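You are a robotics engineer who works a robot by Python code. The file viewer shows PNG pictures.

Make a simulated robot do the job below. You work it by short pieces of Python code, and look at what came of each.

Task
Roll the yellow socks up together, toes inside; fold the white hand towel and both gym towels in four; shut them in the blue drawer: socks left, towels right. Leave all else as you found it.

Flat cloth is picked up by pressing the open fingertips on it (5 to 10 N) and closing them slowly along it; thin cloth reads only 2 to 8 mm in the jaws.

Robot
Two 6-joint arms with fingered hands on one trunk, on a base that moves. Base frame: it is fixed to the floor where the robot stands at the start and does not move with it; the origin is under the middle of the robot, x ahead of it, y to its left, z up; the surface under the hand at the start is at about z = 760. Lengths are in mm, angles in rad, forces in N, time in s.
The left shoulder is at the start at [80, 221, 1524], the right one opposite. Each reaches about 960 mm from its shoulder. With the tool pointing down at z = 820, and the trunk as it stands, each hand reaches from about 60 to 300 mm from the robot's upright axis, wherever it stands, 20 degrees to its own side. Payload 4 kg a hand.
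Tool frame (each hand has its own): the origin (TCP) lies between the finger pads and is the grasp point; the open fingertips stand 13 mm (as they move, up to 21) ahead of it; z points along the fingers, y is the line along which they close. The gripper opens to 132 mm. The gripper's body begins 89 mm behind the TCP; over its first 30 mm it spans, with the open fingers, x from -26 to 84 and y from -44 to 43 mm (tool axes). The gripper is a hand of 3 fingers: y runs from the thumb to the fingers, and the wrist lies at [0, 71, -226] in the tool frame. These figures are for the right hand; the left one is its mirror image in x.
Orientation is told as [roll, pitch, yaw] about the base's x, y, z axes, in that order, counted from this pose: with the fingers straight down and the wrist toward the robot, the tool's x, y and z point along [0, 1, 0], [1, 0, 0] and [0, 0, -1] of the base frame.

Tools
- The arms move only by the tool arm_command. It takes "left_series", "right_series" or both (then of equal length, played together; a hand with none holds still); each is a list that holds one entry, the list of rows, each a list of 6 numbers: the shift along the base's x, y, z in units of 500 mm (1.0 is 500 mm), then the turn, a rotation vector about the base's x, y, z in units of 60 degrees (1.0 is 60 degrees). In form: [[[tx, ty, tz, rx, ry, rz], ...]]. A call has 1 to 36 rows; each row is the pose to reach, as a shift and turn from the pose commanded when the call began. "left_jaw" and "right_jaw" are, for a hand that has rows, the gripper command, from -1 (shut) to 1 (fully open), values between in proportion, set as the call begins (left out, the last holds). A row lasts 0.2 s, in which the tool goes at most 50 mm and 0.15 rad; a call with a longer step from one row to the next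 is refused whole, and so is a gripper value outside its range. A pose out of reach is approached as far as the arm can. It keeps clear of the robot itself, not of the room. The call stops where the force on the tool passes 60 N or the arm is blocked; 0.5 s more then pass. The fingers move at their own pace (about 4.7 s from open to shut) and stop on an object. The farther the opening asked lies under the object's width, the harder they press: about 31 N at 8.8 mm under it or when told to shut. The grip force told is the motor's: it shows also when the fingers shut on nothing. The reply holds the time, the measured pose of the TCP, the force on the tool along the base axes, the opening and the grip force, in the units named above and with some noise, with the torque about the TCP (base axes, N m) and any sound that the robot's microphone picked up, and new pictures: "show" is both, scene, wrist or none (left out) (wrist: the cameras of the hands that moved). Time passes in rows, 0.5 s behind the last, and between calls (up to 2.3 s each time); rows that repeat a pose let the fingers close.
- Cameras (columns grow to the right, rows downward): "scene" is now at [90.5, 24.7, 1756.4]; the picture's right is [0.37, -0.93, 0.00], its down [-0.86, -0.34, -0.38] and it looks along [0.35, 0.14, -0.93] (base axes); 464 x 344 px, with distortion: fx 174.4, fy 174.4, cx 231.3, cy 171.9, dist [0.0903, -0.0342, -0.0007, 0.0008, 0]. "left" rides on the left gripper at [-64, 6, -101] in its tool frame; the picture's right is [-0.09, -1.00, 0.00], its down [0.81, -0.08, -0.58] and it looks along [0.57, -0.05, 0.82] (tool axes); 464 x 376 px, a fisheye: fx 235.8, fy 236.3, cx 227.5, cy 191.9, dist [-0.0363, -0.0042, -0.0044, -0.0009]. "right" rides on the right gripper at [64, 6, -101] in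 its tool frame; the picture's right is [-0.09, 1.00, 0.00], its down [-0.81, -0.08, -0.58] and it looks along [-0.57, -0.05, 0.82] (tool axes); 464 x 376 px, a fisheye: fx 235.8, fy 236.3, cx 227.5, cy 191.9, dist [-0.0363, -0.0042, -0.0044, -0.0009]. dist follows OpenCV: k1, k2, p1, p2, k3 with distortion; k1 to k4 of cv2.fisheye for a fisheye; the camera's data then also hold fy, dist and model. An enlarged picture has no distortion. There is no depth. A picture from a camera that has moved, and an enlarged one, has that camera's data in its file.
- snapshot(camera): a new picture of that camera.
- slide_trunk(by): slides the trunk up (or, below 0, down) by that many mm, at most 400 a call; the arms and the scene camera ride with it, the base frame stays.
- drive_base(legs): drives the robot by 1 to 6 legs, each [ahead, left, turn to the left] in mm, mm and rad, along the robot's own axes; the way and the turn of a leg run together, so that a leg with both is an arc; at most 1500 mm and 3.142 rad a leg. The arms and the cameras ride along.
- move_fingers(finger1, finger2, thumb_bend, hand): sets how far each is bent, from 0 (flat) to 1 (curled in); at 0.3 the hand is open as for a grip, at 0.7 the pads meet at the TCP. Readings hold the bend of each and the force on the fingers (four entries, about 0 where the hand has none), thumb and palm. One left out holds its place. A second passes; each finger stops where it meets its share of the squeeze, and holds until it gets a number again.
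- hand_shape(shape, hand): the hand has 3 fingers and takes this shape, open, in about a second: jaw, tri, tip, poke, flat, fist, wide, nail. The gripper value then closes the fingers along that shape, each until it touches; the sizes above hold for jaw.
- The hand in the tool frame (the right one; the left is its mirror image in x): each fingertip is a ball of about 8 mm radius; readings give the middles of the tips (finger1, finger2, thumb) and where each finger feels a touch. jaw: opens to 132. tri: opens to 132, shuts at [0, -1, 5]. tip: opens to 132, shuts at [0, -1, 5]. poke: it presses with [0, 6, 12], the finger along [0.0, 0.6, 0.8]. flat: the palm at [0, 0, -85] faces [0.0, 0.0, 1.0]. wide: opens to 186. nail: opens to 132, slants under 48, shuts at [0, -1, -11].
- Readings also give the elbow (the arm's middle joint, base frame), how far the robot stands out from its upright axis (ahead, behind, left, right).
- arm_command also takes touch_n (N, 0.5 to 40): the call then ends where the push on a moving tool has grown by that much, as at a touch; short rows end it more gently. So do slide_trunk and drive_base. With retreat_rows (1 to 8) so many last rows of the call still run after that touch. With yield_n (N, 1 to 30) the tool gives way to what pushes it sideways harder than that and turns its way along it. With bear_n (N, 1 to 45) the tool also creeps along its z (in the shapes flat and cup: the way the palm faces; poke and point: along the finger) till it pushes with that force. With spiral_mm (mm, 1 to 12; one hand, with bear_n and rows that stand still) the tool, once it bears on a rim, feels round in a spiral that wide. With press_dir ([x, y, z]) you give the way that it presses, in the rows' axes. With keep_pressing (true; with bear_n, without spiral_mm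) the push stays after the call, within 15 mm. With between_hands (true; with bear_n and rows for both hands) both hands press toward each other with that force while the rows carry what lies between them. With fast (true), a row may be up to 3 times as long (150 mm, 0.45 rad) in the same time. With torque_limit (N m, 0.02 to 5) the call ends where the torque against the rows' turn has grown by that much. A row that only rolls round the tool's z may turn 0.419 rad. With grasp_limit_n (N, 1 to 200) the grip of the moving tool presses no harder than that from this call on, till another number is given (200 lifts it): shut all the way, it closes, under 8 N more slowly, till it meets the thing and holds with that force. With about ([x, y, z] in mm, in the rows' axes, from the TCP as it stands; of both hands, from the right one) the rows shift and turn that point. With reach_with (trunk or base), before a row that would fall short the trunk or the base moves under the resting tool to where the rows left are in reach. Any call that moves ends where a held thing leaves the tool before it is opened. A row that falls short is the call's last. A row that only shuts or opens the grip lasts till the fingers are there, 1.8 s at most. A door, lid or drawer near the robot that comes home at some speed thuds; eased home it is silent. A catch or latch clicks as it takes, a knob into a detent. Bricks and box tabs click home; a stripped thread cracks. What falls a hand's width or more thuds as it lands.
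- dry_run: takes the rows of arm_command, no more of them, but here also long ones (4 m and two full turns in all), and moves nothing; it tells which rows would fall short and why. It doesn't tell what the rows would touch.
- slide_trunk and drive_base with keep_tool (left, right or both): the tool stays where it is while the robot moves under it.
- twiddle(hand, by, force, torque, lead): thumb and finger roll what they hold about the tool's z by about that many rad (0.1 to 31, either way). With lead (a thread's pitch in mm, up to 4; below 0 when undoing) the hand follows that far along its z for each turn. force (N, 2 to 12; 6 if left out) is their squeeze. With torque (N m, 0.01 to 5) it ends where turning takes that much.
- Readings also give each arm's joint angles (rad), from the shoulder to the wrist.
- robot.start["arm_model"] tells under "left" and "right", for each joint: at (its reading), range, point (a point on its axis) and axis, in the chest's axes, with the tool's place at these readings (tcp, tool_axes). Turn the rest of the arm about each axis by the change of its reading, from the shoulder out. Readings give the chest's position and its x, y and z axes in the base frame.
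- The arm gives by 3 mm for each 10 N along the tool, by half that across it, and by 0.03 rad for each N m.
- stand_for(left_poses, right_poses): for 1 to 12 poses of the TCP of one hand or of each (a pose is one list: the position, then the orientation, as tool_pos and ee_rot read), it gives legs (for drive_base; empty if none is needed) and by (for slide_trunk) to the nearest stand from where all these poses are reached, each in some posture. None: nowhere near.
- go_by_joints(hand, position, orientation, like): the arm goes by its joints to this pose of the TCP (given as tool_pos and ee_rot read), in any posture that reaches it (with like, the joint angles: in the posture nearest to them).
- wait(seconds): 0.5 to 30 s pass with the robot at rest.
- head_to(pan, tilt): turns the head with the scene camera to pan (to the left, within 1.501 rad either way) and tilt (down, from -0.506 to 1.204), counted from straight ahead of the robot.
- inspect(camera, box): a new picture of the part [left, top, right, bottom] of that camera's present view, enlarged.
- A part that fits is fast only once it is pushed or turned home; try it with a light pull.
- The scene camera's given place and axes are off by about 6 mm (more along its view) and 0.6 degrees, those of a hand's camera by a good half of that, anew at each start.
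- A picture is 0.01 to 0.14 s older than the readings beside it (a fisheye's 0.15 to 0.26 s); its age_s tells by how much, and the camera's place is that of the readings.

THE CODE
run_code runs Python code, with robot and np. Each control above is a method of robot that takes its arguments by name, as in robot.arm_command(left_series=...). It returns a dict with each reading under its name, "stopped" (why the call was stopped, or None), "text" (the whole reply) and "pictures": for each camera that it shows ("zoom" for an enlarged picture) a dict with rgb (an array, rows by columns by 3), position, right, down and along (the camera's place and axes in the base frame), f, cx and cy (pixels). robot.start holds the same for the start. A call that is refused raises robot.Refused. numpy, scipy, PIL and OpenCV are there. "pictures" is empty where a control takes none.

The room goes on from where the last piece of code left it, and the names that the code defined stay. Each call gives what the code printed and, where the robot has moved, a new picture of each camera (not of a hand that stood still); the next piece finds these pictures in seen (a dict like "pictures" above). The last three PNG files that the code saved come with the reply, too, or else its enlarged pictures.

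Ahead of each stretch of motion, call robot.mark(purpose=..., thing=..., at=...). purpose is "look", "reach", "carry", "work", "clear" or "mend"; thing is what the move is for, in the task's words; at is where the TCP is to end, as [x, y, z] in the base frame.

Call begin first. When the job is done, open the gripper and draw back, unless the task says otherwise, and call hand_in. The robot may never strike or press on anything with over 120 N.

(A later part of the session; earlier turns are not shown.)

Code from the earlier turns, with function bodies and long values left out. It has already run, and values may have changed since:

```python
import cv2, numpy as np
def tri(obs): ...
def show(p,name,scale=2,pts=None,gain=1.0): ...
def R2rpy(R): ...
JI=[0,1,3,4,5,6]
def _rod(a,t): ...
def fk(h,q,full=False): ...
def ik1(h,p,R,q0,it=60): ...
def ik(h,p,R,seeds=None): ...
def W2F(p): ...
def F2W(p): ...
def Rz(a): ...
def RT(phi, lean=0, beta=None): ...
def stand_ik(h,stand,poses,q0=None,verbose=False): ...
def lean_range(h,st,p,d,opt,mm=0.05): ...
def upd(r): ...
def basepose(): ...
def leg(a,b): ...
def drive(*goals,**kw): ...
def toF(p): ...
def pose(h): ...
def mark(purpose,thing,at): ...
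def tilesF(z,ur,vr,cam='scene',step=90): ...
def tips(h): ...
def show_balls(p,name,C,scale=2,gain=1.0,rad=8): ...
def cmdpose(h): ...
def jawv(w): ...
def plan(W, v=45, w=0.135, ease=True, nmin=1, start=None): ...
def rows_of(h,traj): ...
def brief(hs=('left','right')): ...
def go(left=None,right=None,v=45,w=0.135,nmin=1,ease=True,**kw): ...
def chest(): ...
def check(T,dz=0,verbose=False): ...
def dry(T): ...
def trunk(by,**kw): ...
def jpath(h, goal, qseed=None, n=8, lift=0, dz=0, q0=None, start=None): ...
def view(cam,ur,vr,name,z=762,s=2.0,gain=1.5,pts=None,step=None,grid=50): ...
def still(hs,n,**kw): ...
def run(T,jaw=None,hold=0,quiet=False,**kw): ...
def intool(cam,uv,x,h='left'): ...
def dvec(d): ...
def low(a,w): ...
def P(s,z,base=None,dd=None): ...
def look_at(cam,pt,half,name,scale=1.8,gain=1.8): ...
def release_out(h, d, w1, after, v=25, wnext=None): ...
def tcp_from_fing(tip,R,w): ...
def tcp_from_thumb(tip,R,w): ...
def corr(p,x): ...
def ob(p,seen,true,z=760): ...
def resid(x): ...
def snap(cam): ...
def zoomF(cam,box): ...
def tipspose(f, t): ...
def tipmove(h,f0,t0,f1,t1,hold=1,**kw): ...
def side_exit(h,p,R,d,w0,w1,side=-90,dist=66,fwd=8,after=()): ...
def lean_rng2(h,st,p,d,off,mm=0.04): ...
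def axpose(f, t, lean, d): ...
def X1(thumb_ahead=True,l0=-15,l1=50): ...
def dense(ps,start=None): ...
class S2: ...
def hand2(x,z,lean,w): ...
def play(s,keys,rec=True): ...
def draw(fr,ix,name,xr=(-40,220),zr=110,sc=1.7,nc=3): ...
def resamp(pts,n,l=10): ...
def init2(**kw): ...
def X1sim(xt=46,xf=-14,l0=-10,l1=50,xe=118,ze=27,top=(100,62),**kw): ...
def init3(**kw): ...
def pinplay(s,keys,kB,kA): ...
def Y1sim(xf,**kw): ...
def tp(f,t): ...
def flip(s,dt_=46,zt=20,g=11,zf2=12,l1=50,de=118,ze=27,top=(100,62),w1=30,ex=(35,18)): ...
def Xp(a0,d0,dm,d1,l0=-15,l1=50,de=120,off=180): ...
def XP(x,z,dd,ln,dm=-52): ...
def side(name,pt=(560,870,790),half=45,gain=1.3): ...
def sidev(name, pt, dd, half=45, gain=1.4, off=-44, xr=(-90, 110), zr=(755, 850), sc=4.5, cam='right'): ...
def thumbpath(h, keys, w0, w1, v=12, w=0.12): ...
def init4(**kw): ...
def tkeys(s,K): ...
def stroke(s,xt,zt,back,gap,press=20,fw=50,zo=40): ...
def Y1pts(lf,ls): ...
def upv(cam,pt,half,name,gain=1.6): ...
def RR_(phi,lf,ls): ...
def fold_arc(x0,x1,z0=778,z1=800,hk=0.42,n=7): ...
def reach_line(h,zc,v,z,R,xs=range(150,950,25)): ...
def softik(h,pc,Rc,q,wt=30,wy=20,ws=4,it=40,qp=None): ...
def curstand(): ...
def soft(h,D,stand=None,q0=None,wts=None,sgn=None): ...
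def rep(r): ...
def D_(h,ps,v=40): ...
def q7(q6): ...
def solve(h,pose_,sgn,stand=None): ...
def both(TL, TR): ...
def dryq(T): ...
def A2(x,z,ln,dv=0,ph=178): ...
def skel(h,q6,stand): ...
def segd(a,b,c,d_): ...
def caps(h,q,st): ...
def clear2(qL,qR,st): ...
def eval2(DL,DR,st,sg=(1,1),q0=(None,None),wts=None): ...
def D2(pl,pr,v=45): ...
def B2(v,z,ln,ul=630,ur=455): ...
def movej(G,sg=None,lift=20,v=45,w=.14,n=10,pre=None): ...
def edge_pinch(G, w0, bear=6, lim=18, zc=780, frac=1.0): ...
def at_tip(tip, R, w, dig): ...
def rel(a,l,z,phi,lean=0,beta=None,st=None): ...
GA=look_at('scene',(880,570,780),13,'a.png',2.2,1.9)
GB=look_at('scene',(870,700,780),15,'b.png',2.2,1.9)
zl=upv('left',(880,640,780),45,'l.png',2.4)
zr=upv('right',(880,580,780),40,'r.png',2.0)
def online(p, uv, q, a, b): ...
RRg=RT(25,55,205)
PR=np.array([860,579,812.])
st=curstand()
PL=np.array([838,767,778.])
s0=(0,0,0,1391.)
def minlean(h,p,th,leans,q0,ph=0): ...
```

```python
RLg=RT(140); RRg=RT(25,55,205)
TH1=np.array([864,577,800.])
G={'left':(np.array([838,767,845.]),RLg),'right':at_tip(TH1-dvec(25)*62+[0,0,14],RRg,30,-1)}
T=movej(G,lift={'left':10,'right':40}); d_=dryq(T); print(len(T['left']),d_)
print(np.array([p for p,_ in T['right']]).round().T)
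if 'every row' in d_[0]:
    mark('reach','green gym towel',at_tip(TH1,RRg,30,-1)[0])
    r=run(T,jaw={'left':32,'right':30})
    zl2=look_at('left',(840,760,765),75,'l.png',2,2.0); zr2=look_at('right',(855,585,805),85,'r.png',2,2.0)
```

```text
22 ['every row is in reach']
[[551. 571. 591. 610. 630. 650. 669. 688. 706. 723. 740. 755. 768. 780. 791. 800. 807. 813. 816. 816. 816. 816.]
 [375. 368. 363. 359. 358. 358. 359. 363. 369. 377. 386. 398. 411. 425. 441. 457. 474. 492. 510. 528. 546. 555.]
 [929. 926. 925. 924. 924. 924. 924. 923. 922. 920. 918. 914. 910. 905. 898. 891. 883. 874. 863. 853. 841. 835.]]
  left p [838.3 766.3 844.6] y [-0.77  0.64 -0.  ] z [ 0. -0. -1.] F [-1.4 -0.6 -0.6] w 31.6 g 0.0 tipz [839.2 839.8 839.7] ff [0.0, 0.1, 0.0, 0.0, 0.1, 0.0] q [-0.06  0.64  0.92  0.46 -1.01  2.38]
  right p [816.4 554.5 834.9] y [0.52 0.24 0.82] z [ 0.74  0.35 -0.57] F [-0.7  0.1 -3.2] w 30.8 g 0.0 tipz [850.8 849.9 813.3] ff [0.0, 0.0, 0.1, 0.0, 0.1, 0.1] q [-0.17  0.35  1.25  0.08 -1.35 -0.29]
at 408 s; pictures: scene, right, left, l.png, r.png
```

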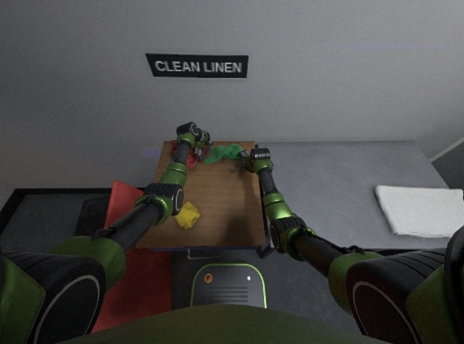

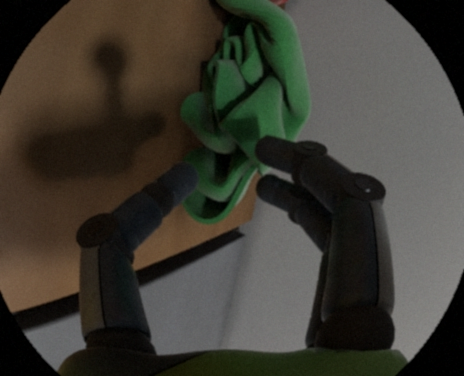

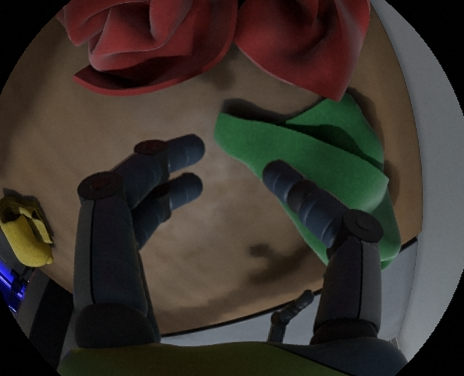

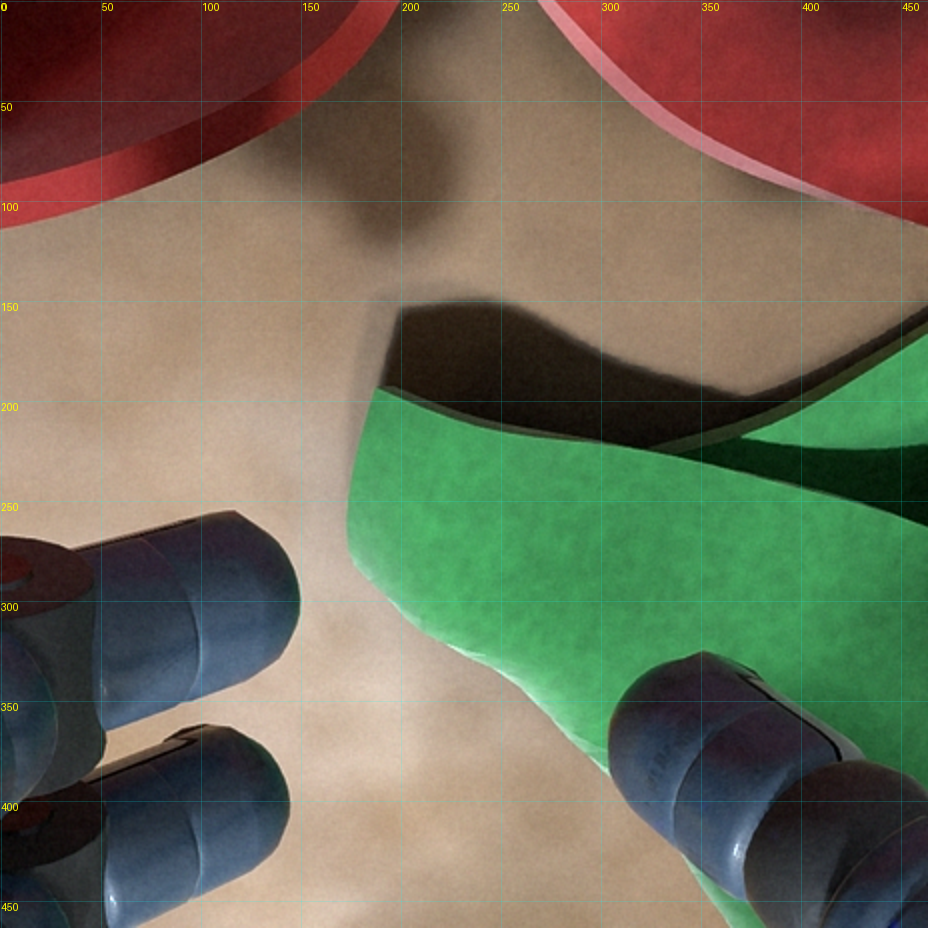

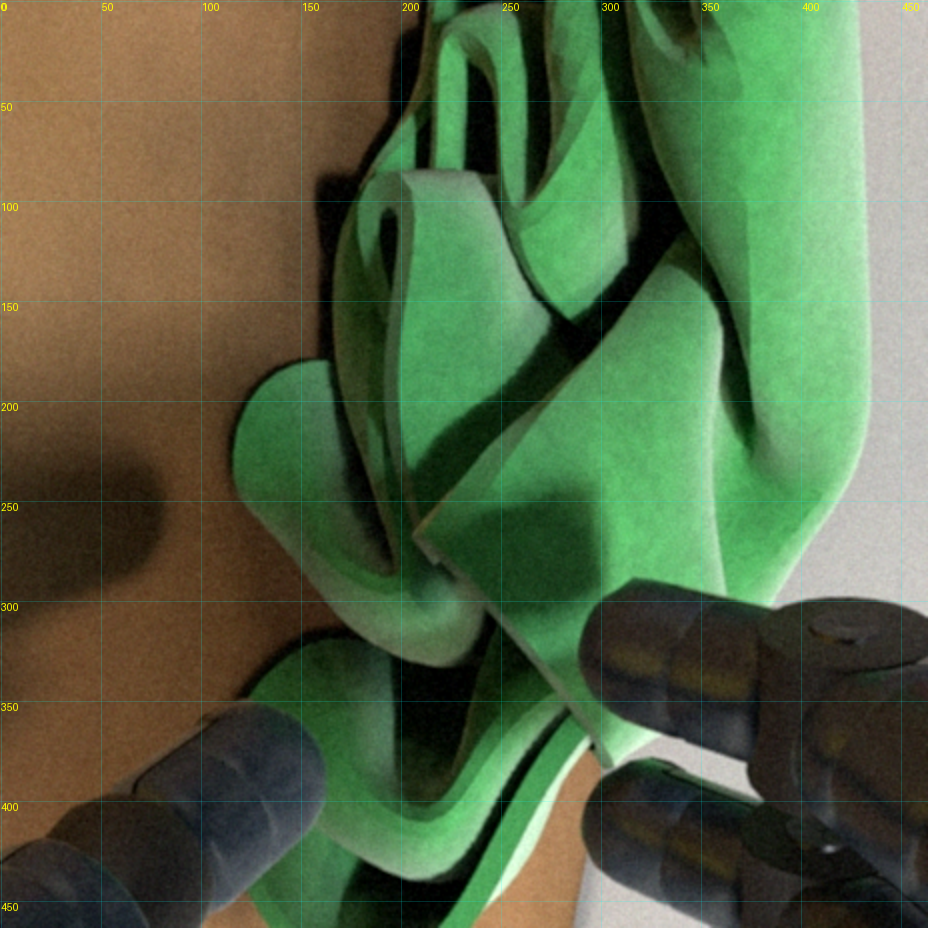

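```python
print('G3',tri([(GB,(42,249)),(zl,(334,269)),(zl2,(188,193))]),tri([(zl,(334,269)),(zl2,(188,193))]))
print('G3 fold end',tri([(zl,(295,315)),(zl2,(175,275))]))
print('G1',tri([(GA,(221,217)),(zr,(92,401)),(zr2,(210,268))]),tri([(zr,(92,401)),(zr2,(210,268))]))
print('right edge', online(zr2,(260,320),zr,(92,401),(0,352)),online(zr2,(300,375),zr,(92,401),(0,352)))
print('lobe under', tri([(GA,(232,218)),(zr2,(222,293))]))
view('left',(780,920),(700,840),'l.png',z=770,s=5,gain=2.0,grid=10,step=120)
```

```text
G3 (array([841.28, 784.25, 767.12]), [0.7545832790173758, 2.1984906173290004, 1.9768487310644824]) (array([841.53, 784.43, 767.85]), [2.0316317503216443, 2.031631750321529])
G3 fold end (array([821.72, 763.38, 761.19]), [0.30515748097947176, 0.30515748097940326])
G1 (array([841.69, 581.79, 805.23]), [0.7682412705719052, 0.6423756892208353, 1.321128425017622]) (array([842.93, 582.32, 804.7 ]), [0.8773707343607217, 0.8773707343607301])
right edge [862.52 569.6  813.52] [872.64 554.19 825.95]
lobe under (array([827.97, 577.31, 821.45]), [0.9052583438042451, 0.9052583438042731])
at 408 s; pictures: l.png
```

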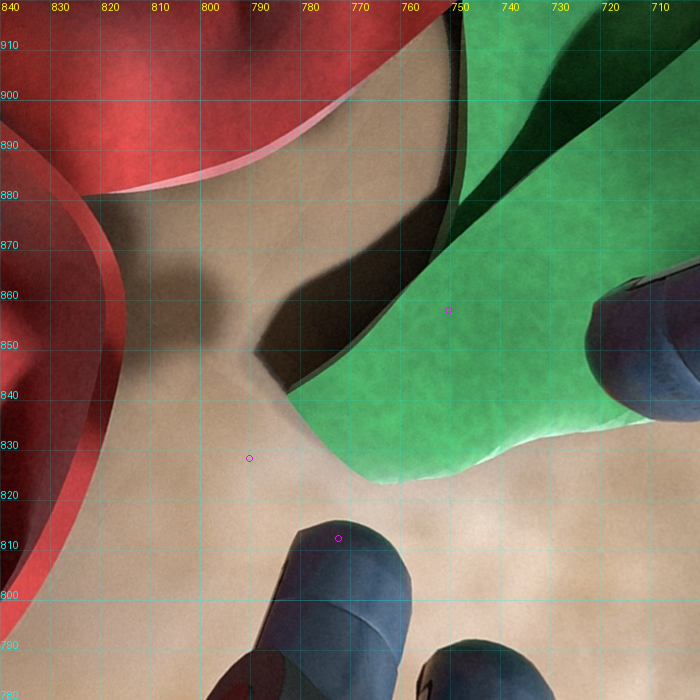

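```python
WR=[at_tip(TH1-dvec(25)*32+[0,0,0],RRg,30,-1),at_tip(TH1,RRg,30,-1)]
WL=[(np.array([838.5,767,803.]),RLg),(np.array([838.5,767,786.]),RLg)]
T=plan({'left':WL,'right':WR},v=14); print(dryq(T))
r=run(T)
zr3=look_at('right',(860,580,810),70,'r0.png',2,2.0)
```

```text
['every row is in reach']
  left p [839.1 766.1 785.7] y [-0.77  0.64 -0.  ] z [ 0. -0. -1.] F [-1.6 -0.8  0. ] w 31.6 g 0.0 tipz [780.3 780.9 780.8] ff [0.1, 0.0, 0.1, 0.0, 0.1, 0.0] q [-0.06  0.71  0.62  0.55 -0.81  2.23]
  right p [873.  580.3 820.8] y [0.52 0.24 0.82] z [ 0.74  0.35 -0.57] F [-0.5  0.4 -3.2] w 30.8 g 0.1 tipz [836.7 835.7 799.2] ff [0.1, 0.0, 0.0, 0.0, 0.1, 0.0] q [-0.2   0.56  0.87  0.07 -1.18 -0.27]
at 411 s; pictures: scene, right, left, r0.png
```

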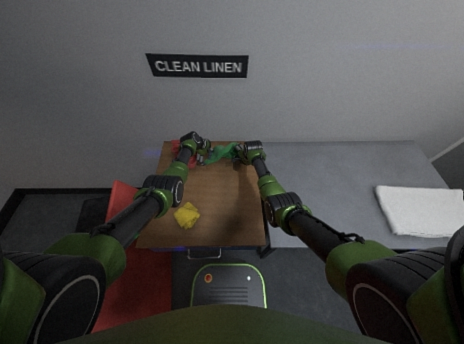

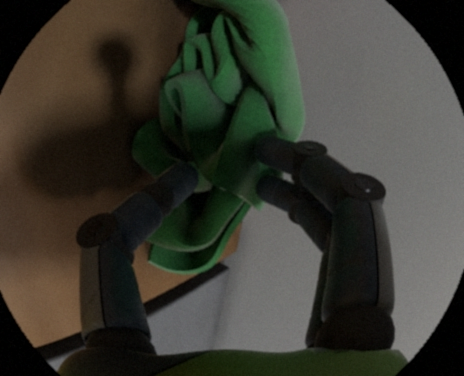

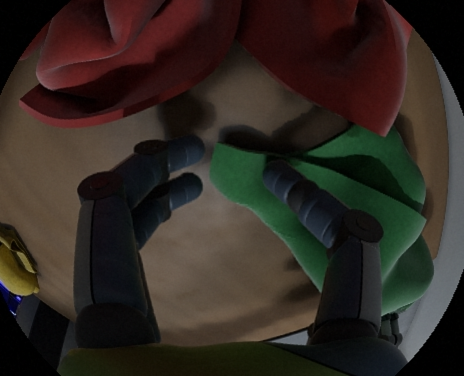

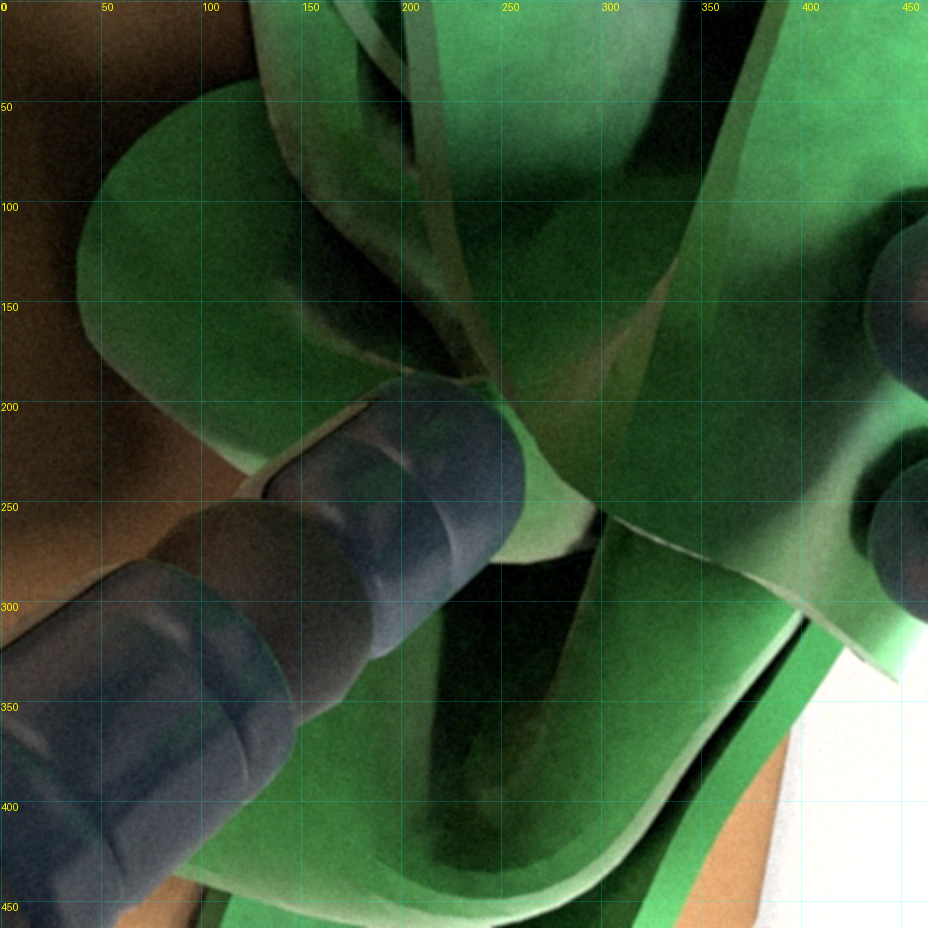

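```python
z3=look_at('scene',(865,585,810),9,'s.png',2,2.2)
show(z3,'s.png',2,gain=2.2,pts=tips('right'))
z4=upv('right',(865,590,808),55,'r.png',2.6)
print(tips('right'))
```

```text
[[883.5  598.87 836.72]
 [892.56 575.62 835.72]
 [863.31 575.87 799.18]]
at 411 s; pictures: s.png, r.png
```

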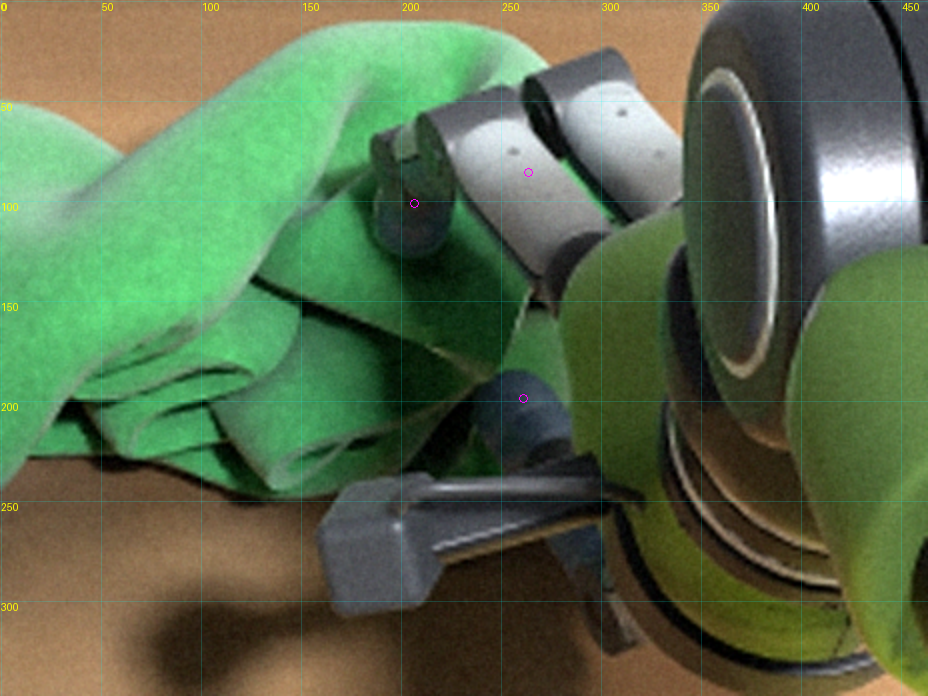

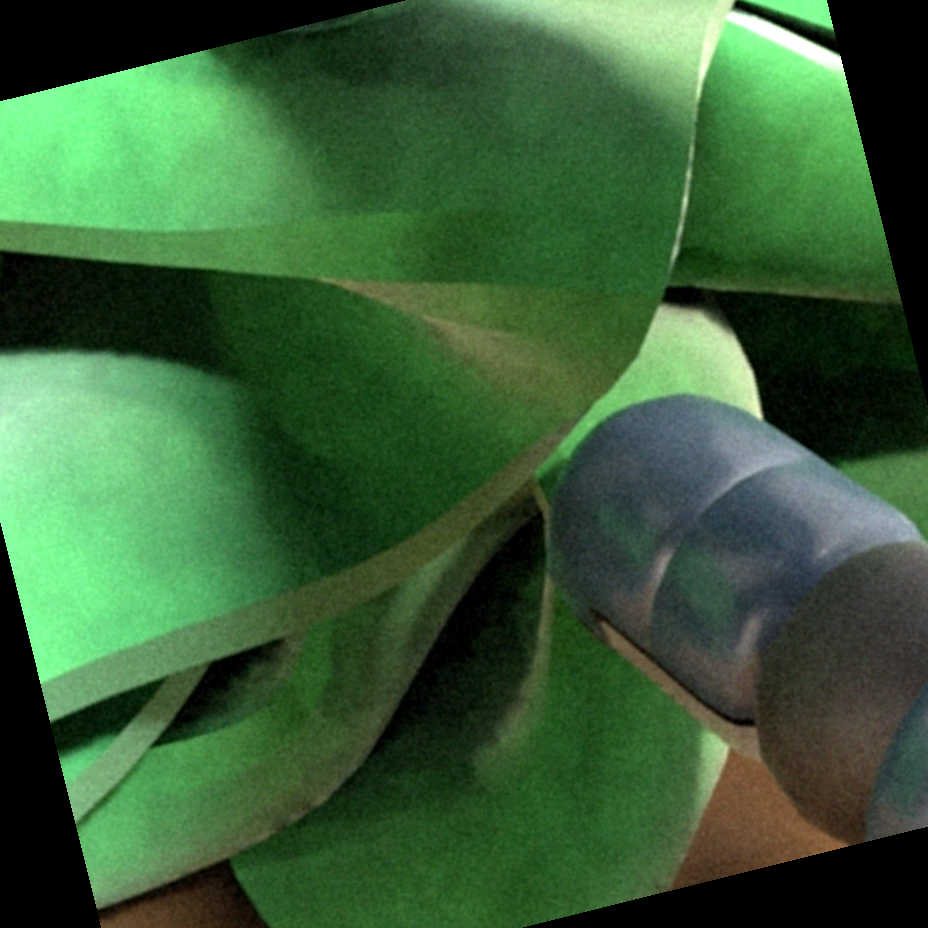

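```python
print('tip',tri([(z3,(246,186)),(zr3,(300,252))]))
print('right edge',online(z3,(265,142),zr3,(300,255),(400,305)))
print('left edge',online(z3,(180,160),zr3,(300,250),(385,0)), online(z3,(130,140),zr3,(300,250),(385,0)))
print('thumb', tri([(z3,(256,205)),(zr3,(212,238))]))
```

```text
tip (array([844.12, 584.31, 832.2 ]), [0.5646112192922098, 0.5646112192924904])
right edge [868.89 575.48 828.78]
left edge [861.86 609.63 825.91] [876.79 629.66 820.18]
thumb (array([855.76, 578.89, 805.54]), [0.7066403914217582, 0.7066403914215927])
at 411 s; pictures: none, as the robot has not moved
```

```python
p,R=cmdpose('right')
r=run({'right':[(p+np.array([-1,0,0.5])*(i+1)/2,R) for i in range(6)]},jaw={'right':0},grasp_limit_n=18)
go(left=[((838.5,767,780),RLg)],v=10,quiet=True)
still(['left'],3,bear_n=5,quiet=True)
p,_=pose('left'); y=RLg[:,1]
r=run({'left':[(p-y*min(9,1.8*(i+1)),RLg) for i in range(7)]},bear_n=5,jaw={'left':0},grasp_limit_n=18)
upv('left',pose('left')[0],70,'l.png',2.2); upv('right',pose('right')[0],70,'r.png',2.4)
```

```text
right p [870.  580.9 822.6] y [0.52 0.24 0.82] z [ 0.74  0.35 -0.57] F [ 0.5  0.4 -3.7] w 0.0 g 18.3 tipz [828.1 823.6 812.3] ff [0.1, 0.1, 0.0, 0.1, 0.0, 0.0] q [-0.2   0.55  0.9   0.07 -1.19 -0.26]
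  note: ['left_mean force: [-1.5, -1.59, 2.17]', 'right_mean force: [0.29, 0.53, -3.6]']
  note: ['left_mean force: [-1.44, -1.29, 6.0]', 'right_mean force: [0.26, 0.56, -3.63]']
  left p [847.6 759.5 779.2] y [-0.77  0.64  0.  ] z [ 0.  0. -1.] F [-1.2 -1.1  6.5] w 0.0 g 17.3 tipz [772.8 773.4 773.5] ff [0.0, 0.0, 0.0, 0.1, 0.1, 0.0] q [-0.07  0.83  0.38  0.61 -0.7   2.15]
at 418 s; pictures: scene, right, left, l.png, r.png
```

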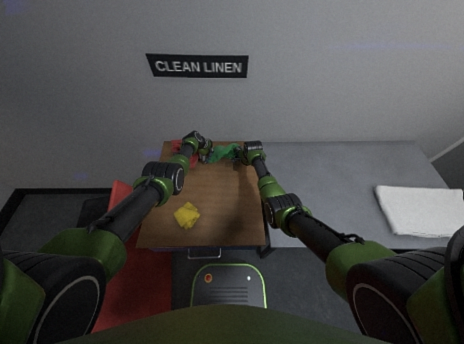

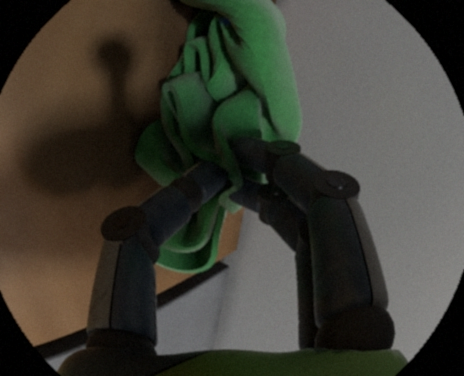

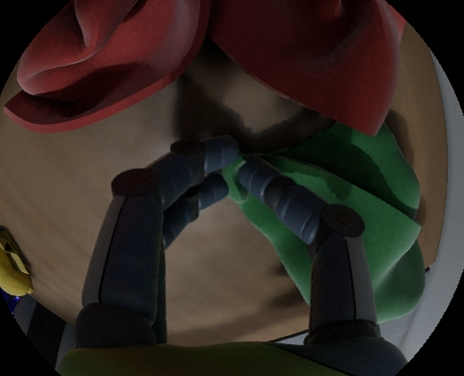

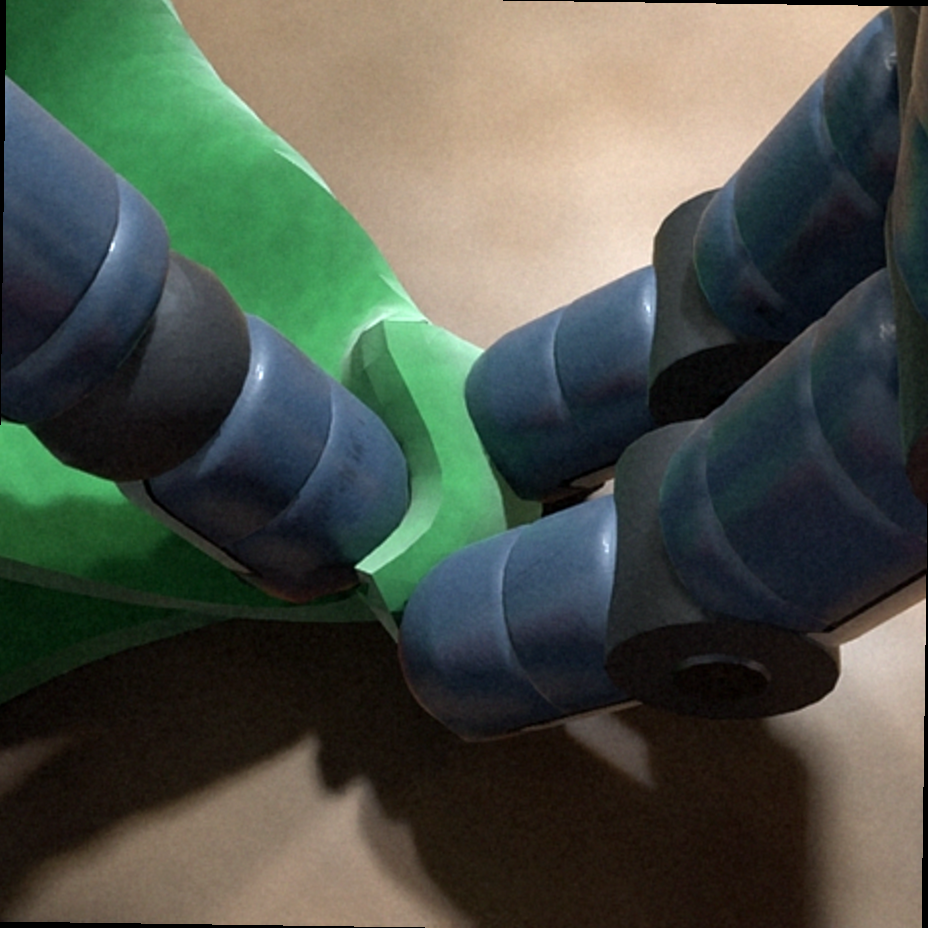

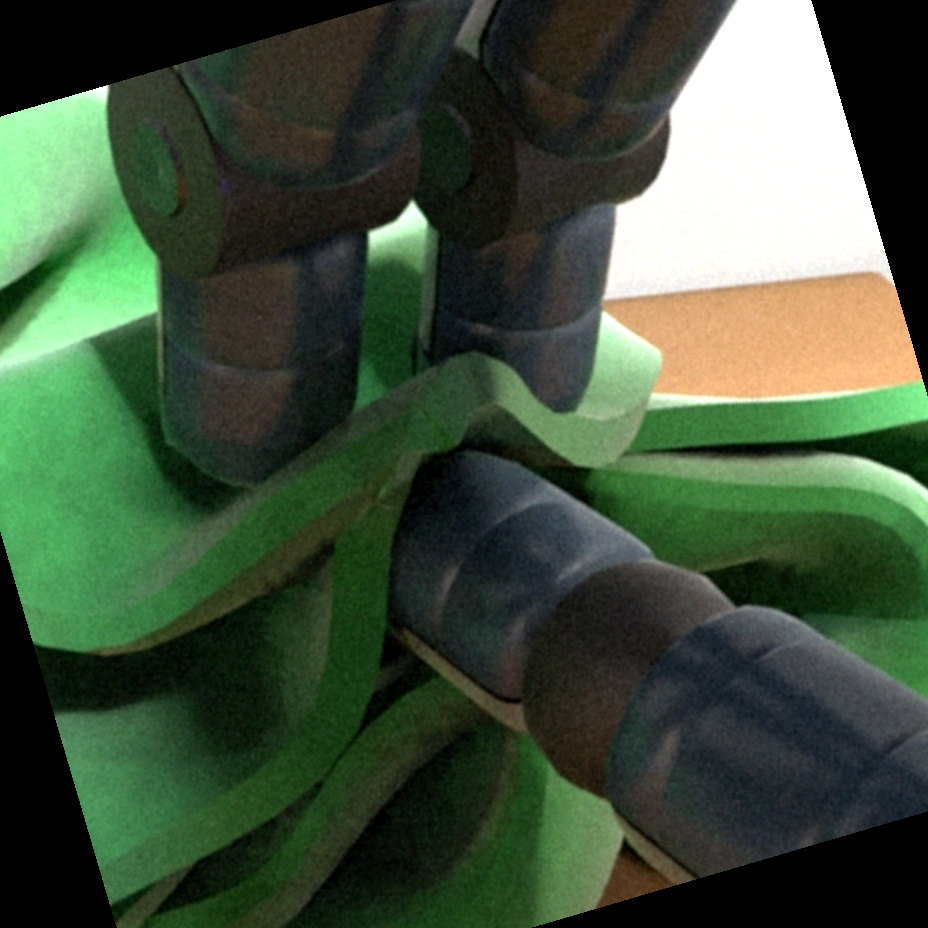

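```python
mark('work','green gym towel',(760,730,1000))
WL=[((840,760,830),RLg),((770,740,990),RT(130,10,180))]
WR=[((855,572,865),RRg),((770,510,990),RT(20,62,200))]
T=plan({'left':WL,'right':WR},v=32); rL=soft('left',T['left']); rR=soft('right',T['right']); print(rep(rL),rep(rR))
T={'left':rL[0],'right':rR[0]}; d_=dryq(T); print(d_)
if 'every row' in d_[0]:
    r=run(T)
    z=look_at('scene',(800,630,890),45,'s.png',2.2,1.8)
```

```text
start dev [0. 0.] max tilt 1 yaw 1 end [0. 0.] perr 0.0 dq 0.27 start dev [ 0. -0.] max tilt 0 yaw 0 end [ 0. -0.] perr 0.0 dq 0.14
['every row is in reach']
  left p [766.5 740.5 989.7] y [-0.63  0.77 -0.1 ] z [ 0.17  0.   -0.99] F [-1.4 -0.8 -0.6] w 0.0 g 18.4 tipz [985.2 982.  987.3] ff [0.0, 0.0, 0.0, 0.0, 0.0, 0.0] q [-0.11  0.42  1.7   0.44 -1.42  2.43]
  right p [770.  509.8 989.9] y [0.45 0.16 0.88] z [ 0.83  0.3  -0.47] F [ 0.8  1.3 -4.3] w 0.0 g 18.0 tipz [996.7 991.9 979.5] ff [0.0, 0.0, 0.0, 0.0, 0.1, 0.1] q [-0.1   0.2   1.86  0.1  -1.7  -0.22]
at 421 s; pictures: scene, right, left, s.png
```

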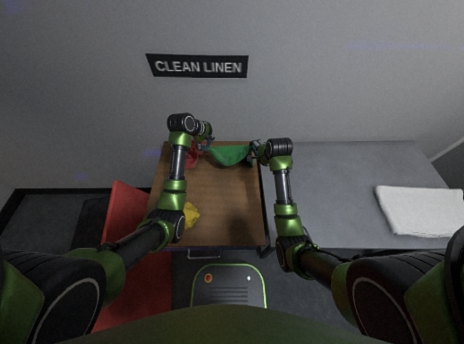

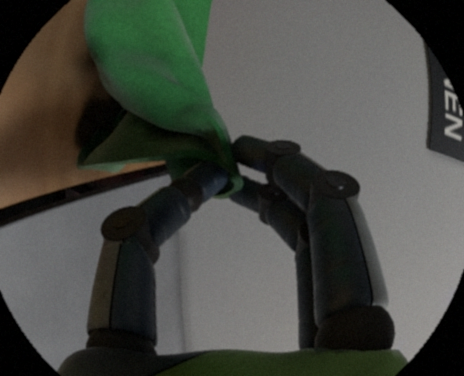

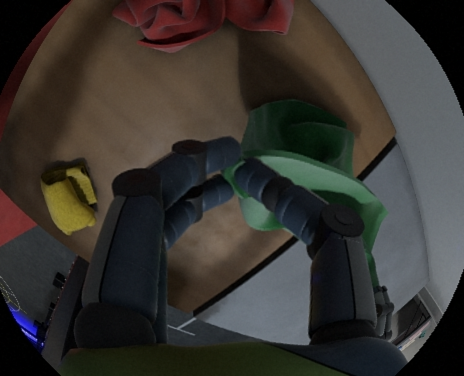

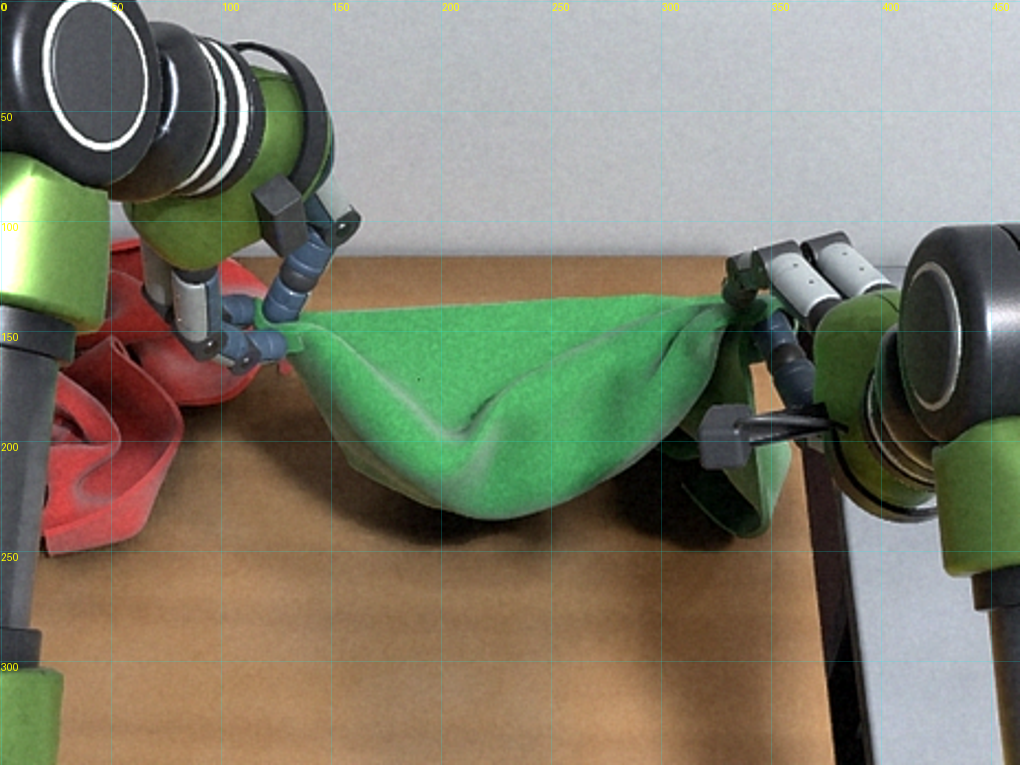

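```python
zl5=look_at('left',(800,620,900),125,'l.png',2,2.2); zr5=look_at('right',(790,600,900),130,'r.png',2,2.2)
z5=z
```

```text
at 421 s; pictures: l.png, r.png
```

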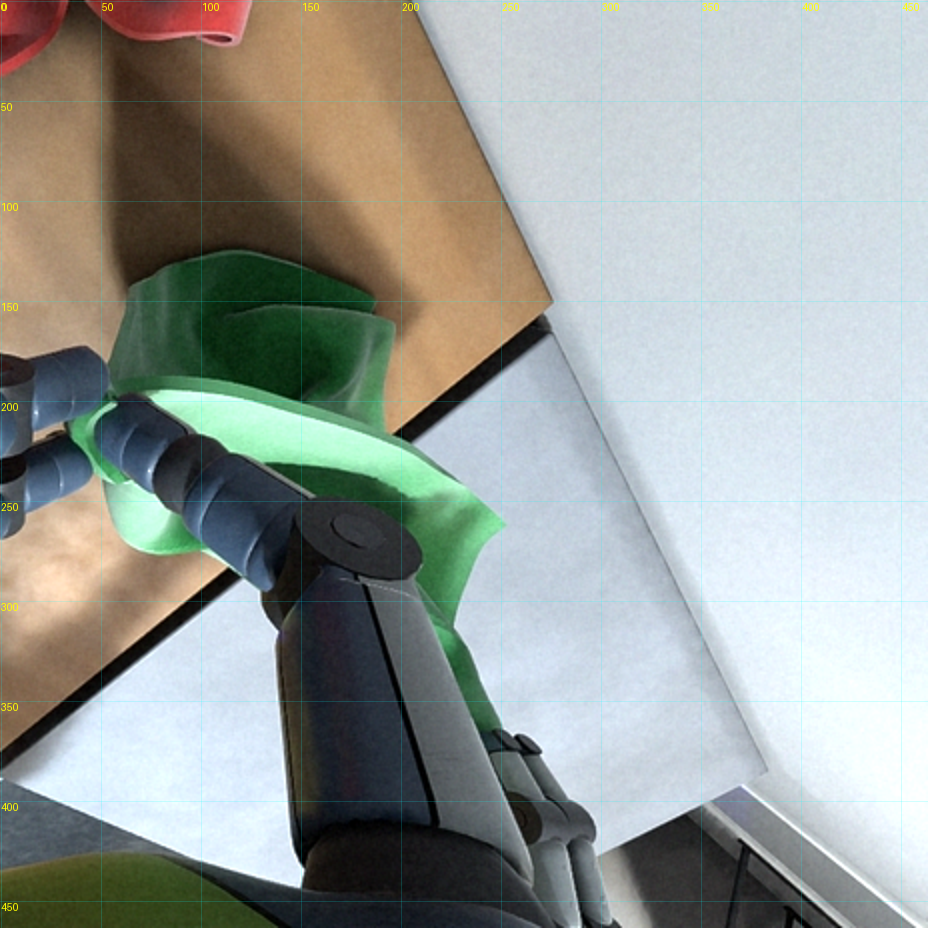

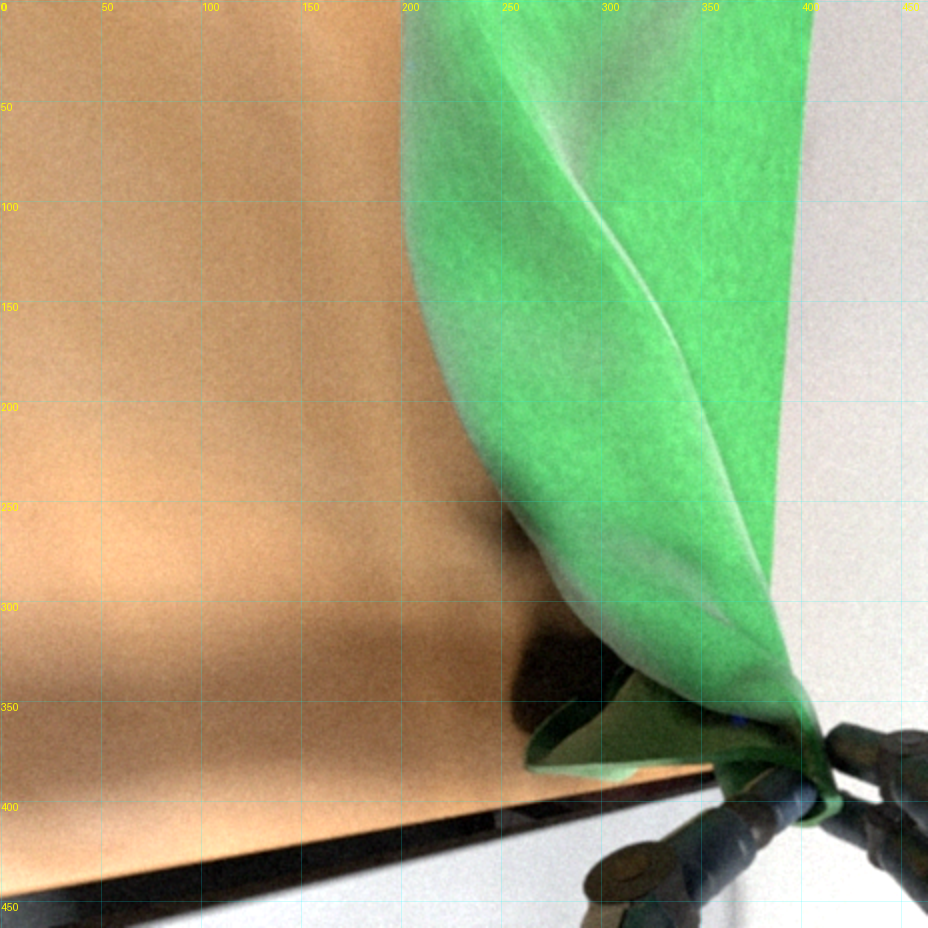

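```python
ap=online(zl5,(251,261),z5,(135,142),(325,134)); print(ap)
m=online(zl5,(170,205),z5,(135,142),(325,134)); print(m)
pL=pose('left')[0]; pR=pose('right')[0]
print(np.linalg.norm(m-pL)+np.linalg.norm(ap-m),np.linalg.norm(ap-pR))
print(online(zl5,(251,261),zr5,(404,0),(385,290)))
```

```text
[862.26 492.99 894.08]
[827.96 645.78 922.91]
290.393151603756 134.05374083902979
[859.86 503.29 901.22]
at 421 s; pictures: none, as the robot has not moved
```

```python
WL=[((770,720,1090),RT(125,15,180))]
WR=[((770,350,1090),RT(25,72,205))]
T=plan({'left':WL,'right':WR},v=32); rL=soft('left',T['left']); rR=soft('right',T['right']); print(rep(rL),rep(rR))
T={'left':rL[0],'right':rR[0]}; d_=dryq(T); print(d_)
if 'every row' in d_[0]:
    r=run(T)
    z=look_at('scene',(780,540,950),75,'s.png',2.2,1.8)
    zl5=look_at('left',(800,540,950),140,'l.png',2,2.2); zr5=look_at('right',(790,520,950),140,'r.png',2,2.2)
```

```text
start dev [ 0. -0.] max tilt 0 yaw 0 end [ 0. -0.] perr 0.0 dq 0.03 start dev [0. 0.] max tilt 0 yaw 0 end [0. 0.] perr 0.0 dq 0.07
['every row is in reach']
  left p [ 767.1  716.9 1089.8] y [-0.54  0.83 -0.14] z [ 0.26 -0.   -0.97] F [-0.5 -8.6 -0.7] w 0.0 g 18.0 tipz [1087.  1082.2 1087.9] ff [0.1, 0.0, 0.1, 0.0, 0.0, 0.0] q [-0.15  0.52  1.84  0.46 -1.58  2.44]
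  right p [ 770.5  351.  1089.7] y [0.28 0.13 0.95] z [ 0.86  0.41 -0.31] F [ 0.5  8.6 -5.2] w 0.0 g 17.5 tipz [1096.8 1087.8 1082.6] ff [0.0, 0.1, 0.0, 0.0, 0.0, 0.1] q [ 0.33  0.29  1.96  0.39 -1.82 -0.59]
at 426 s; pictures: scene, right, left, s.png, l.png, r.png
```

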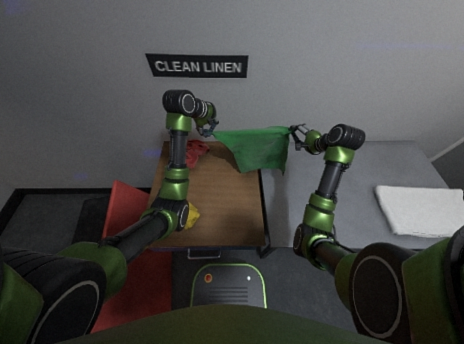

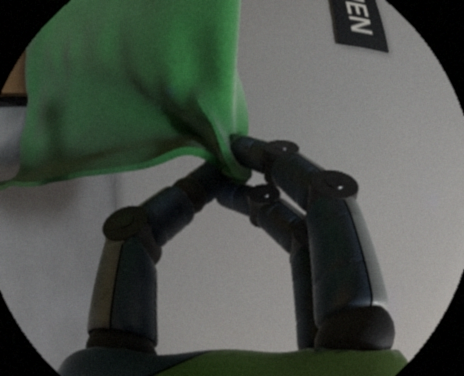

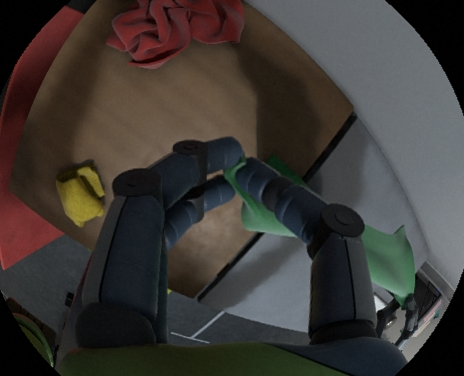

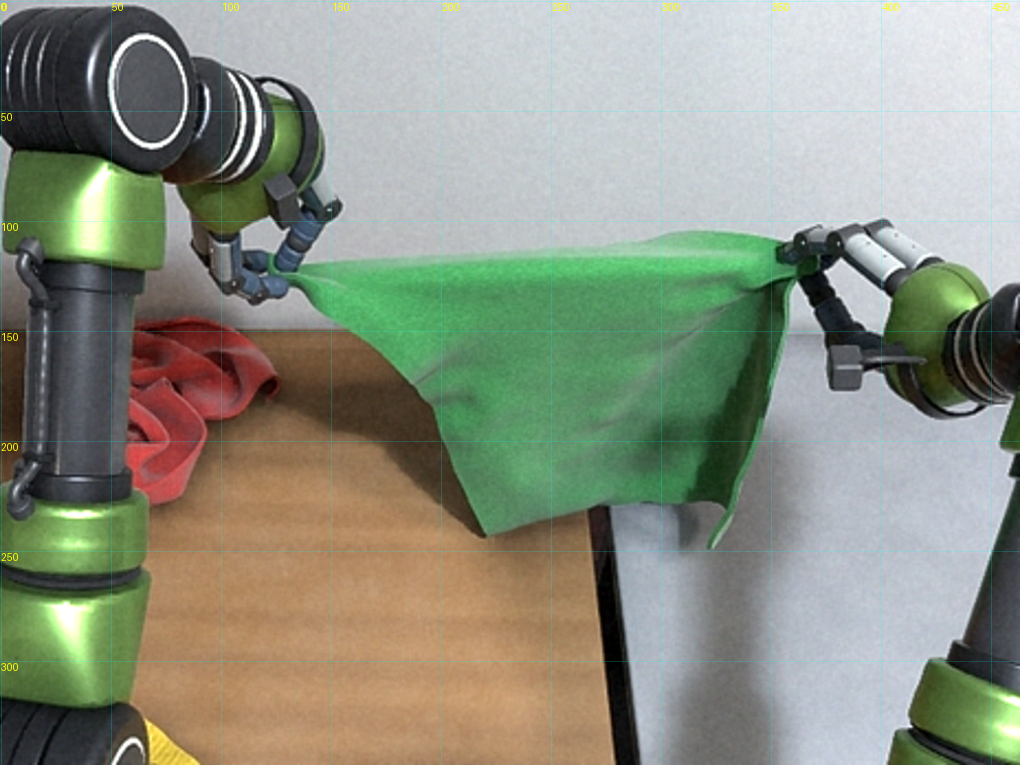

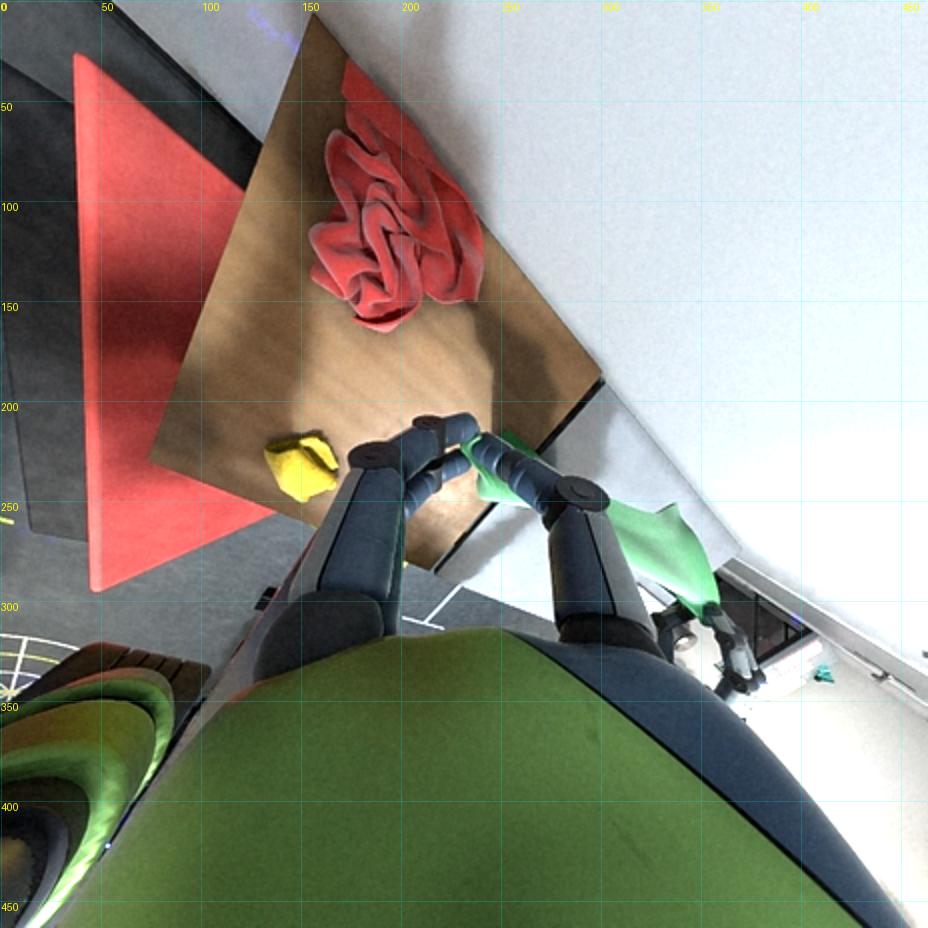

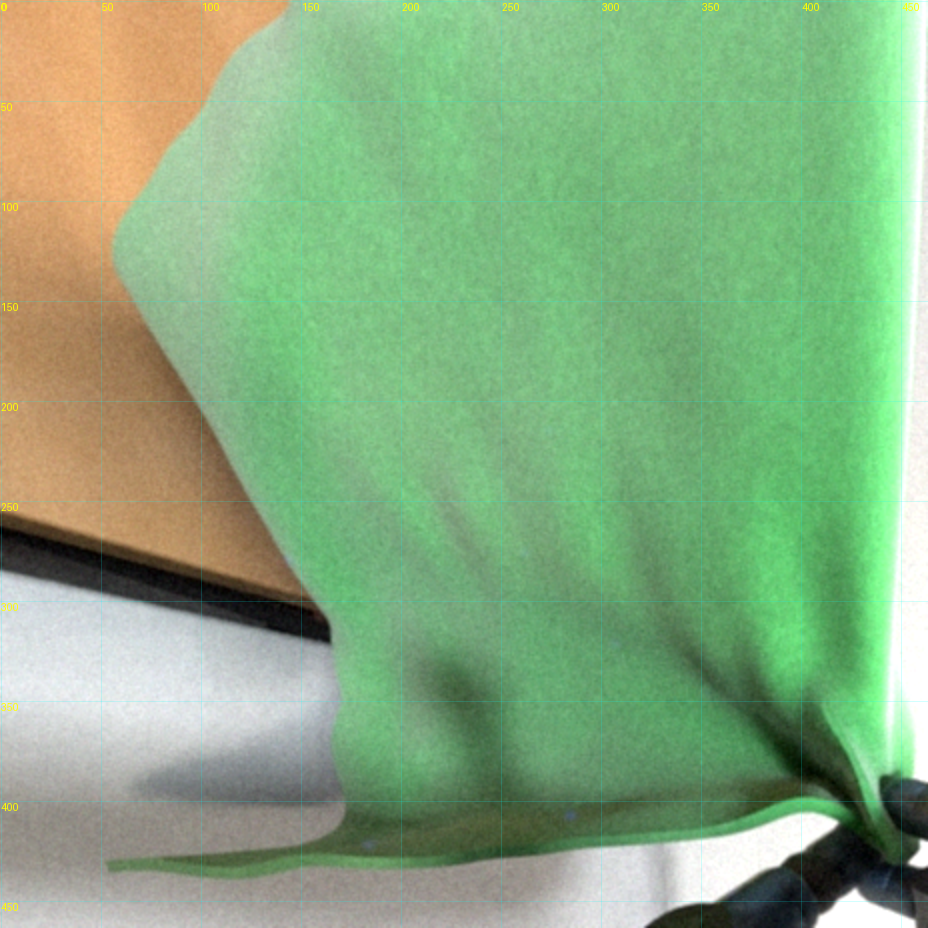

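```python
upv('right',pose('right')[0]+[0,10,-10],50,'r.png',2.4)
z6=look_at('scene',(775,380,1080),16,'s.png',2,2.2)
z7=look_at('left',(800,400,1050),45,'l.png',2,1.8)
```

```text
at 428 s; pictures: r.png, s.png, l.png
```

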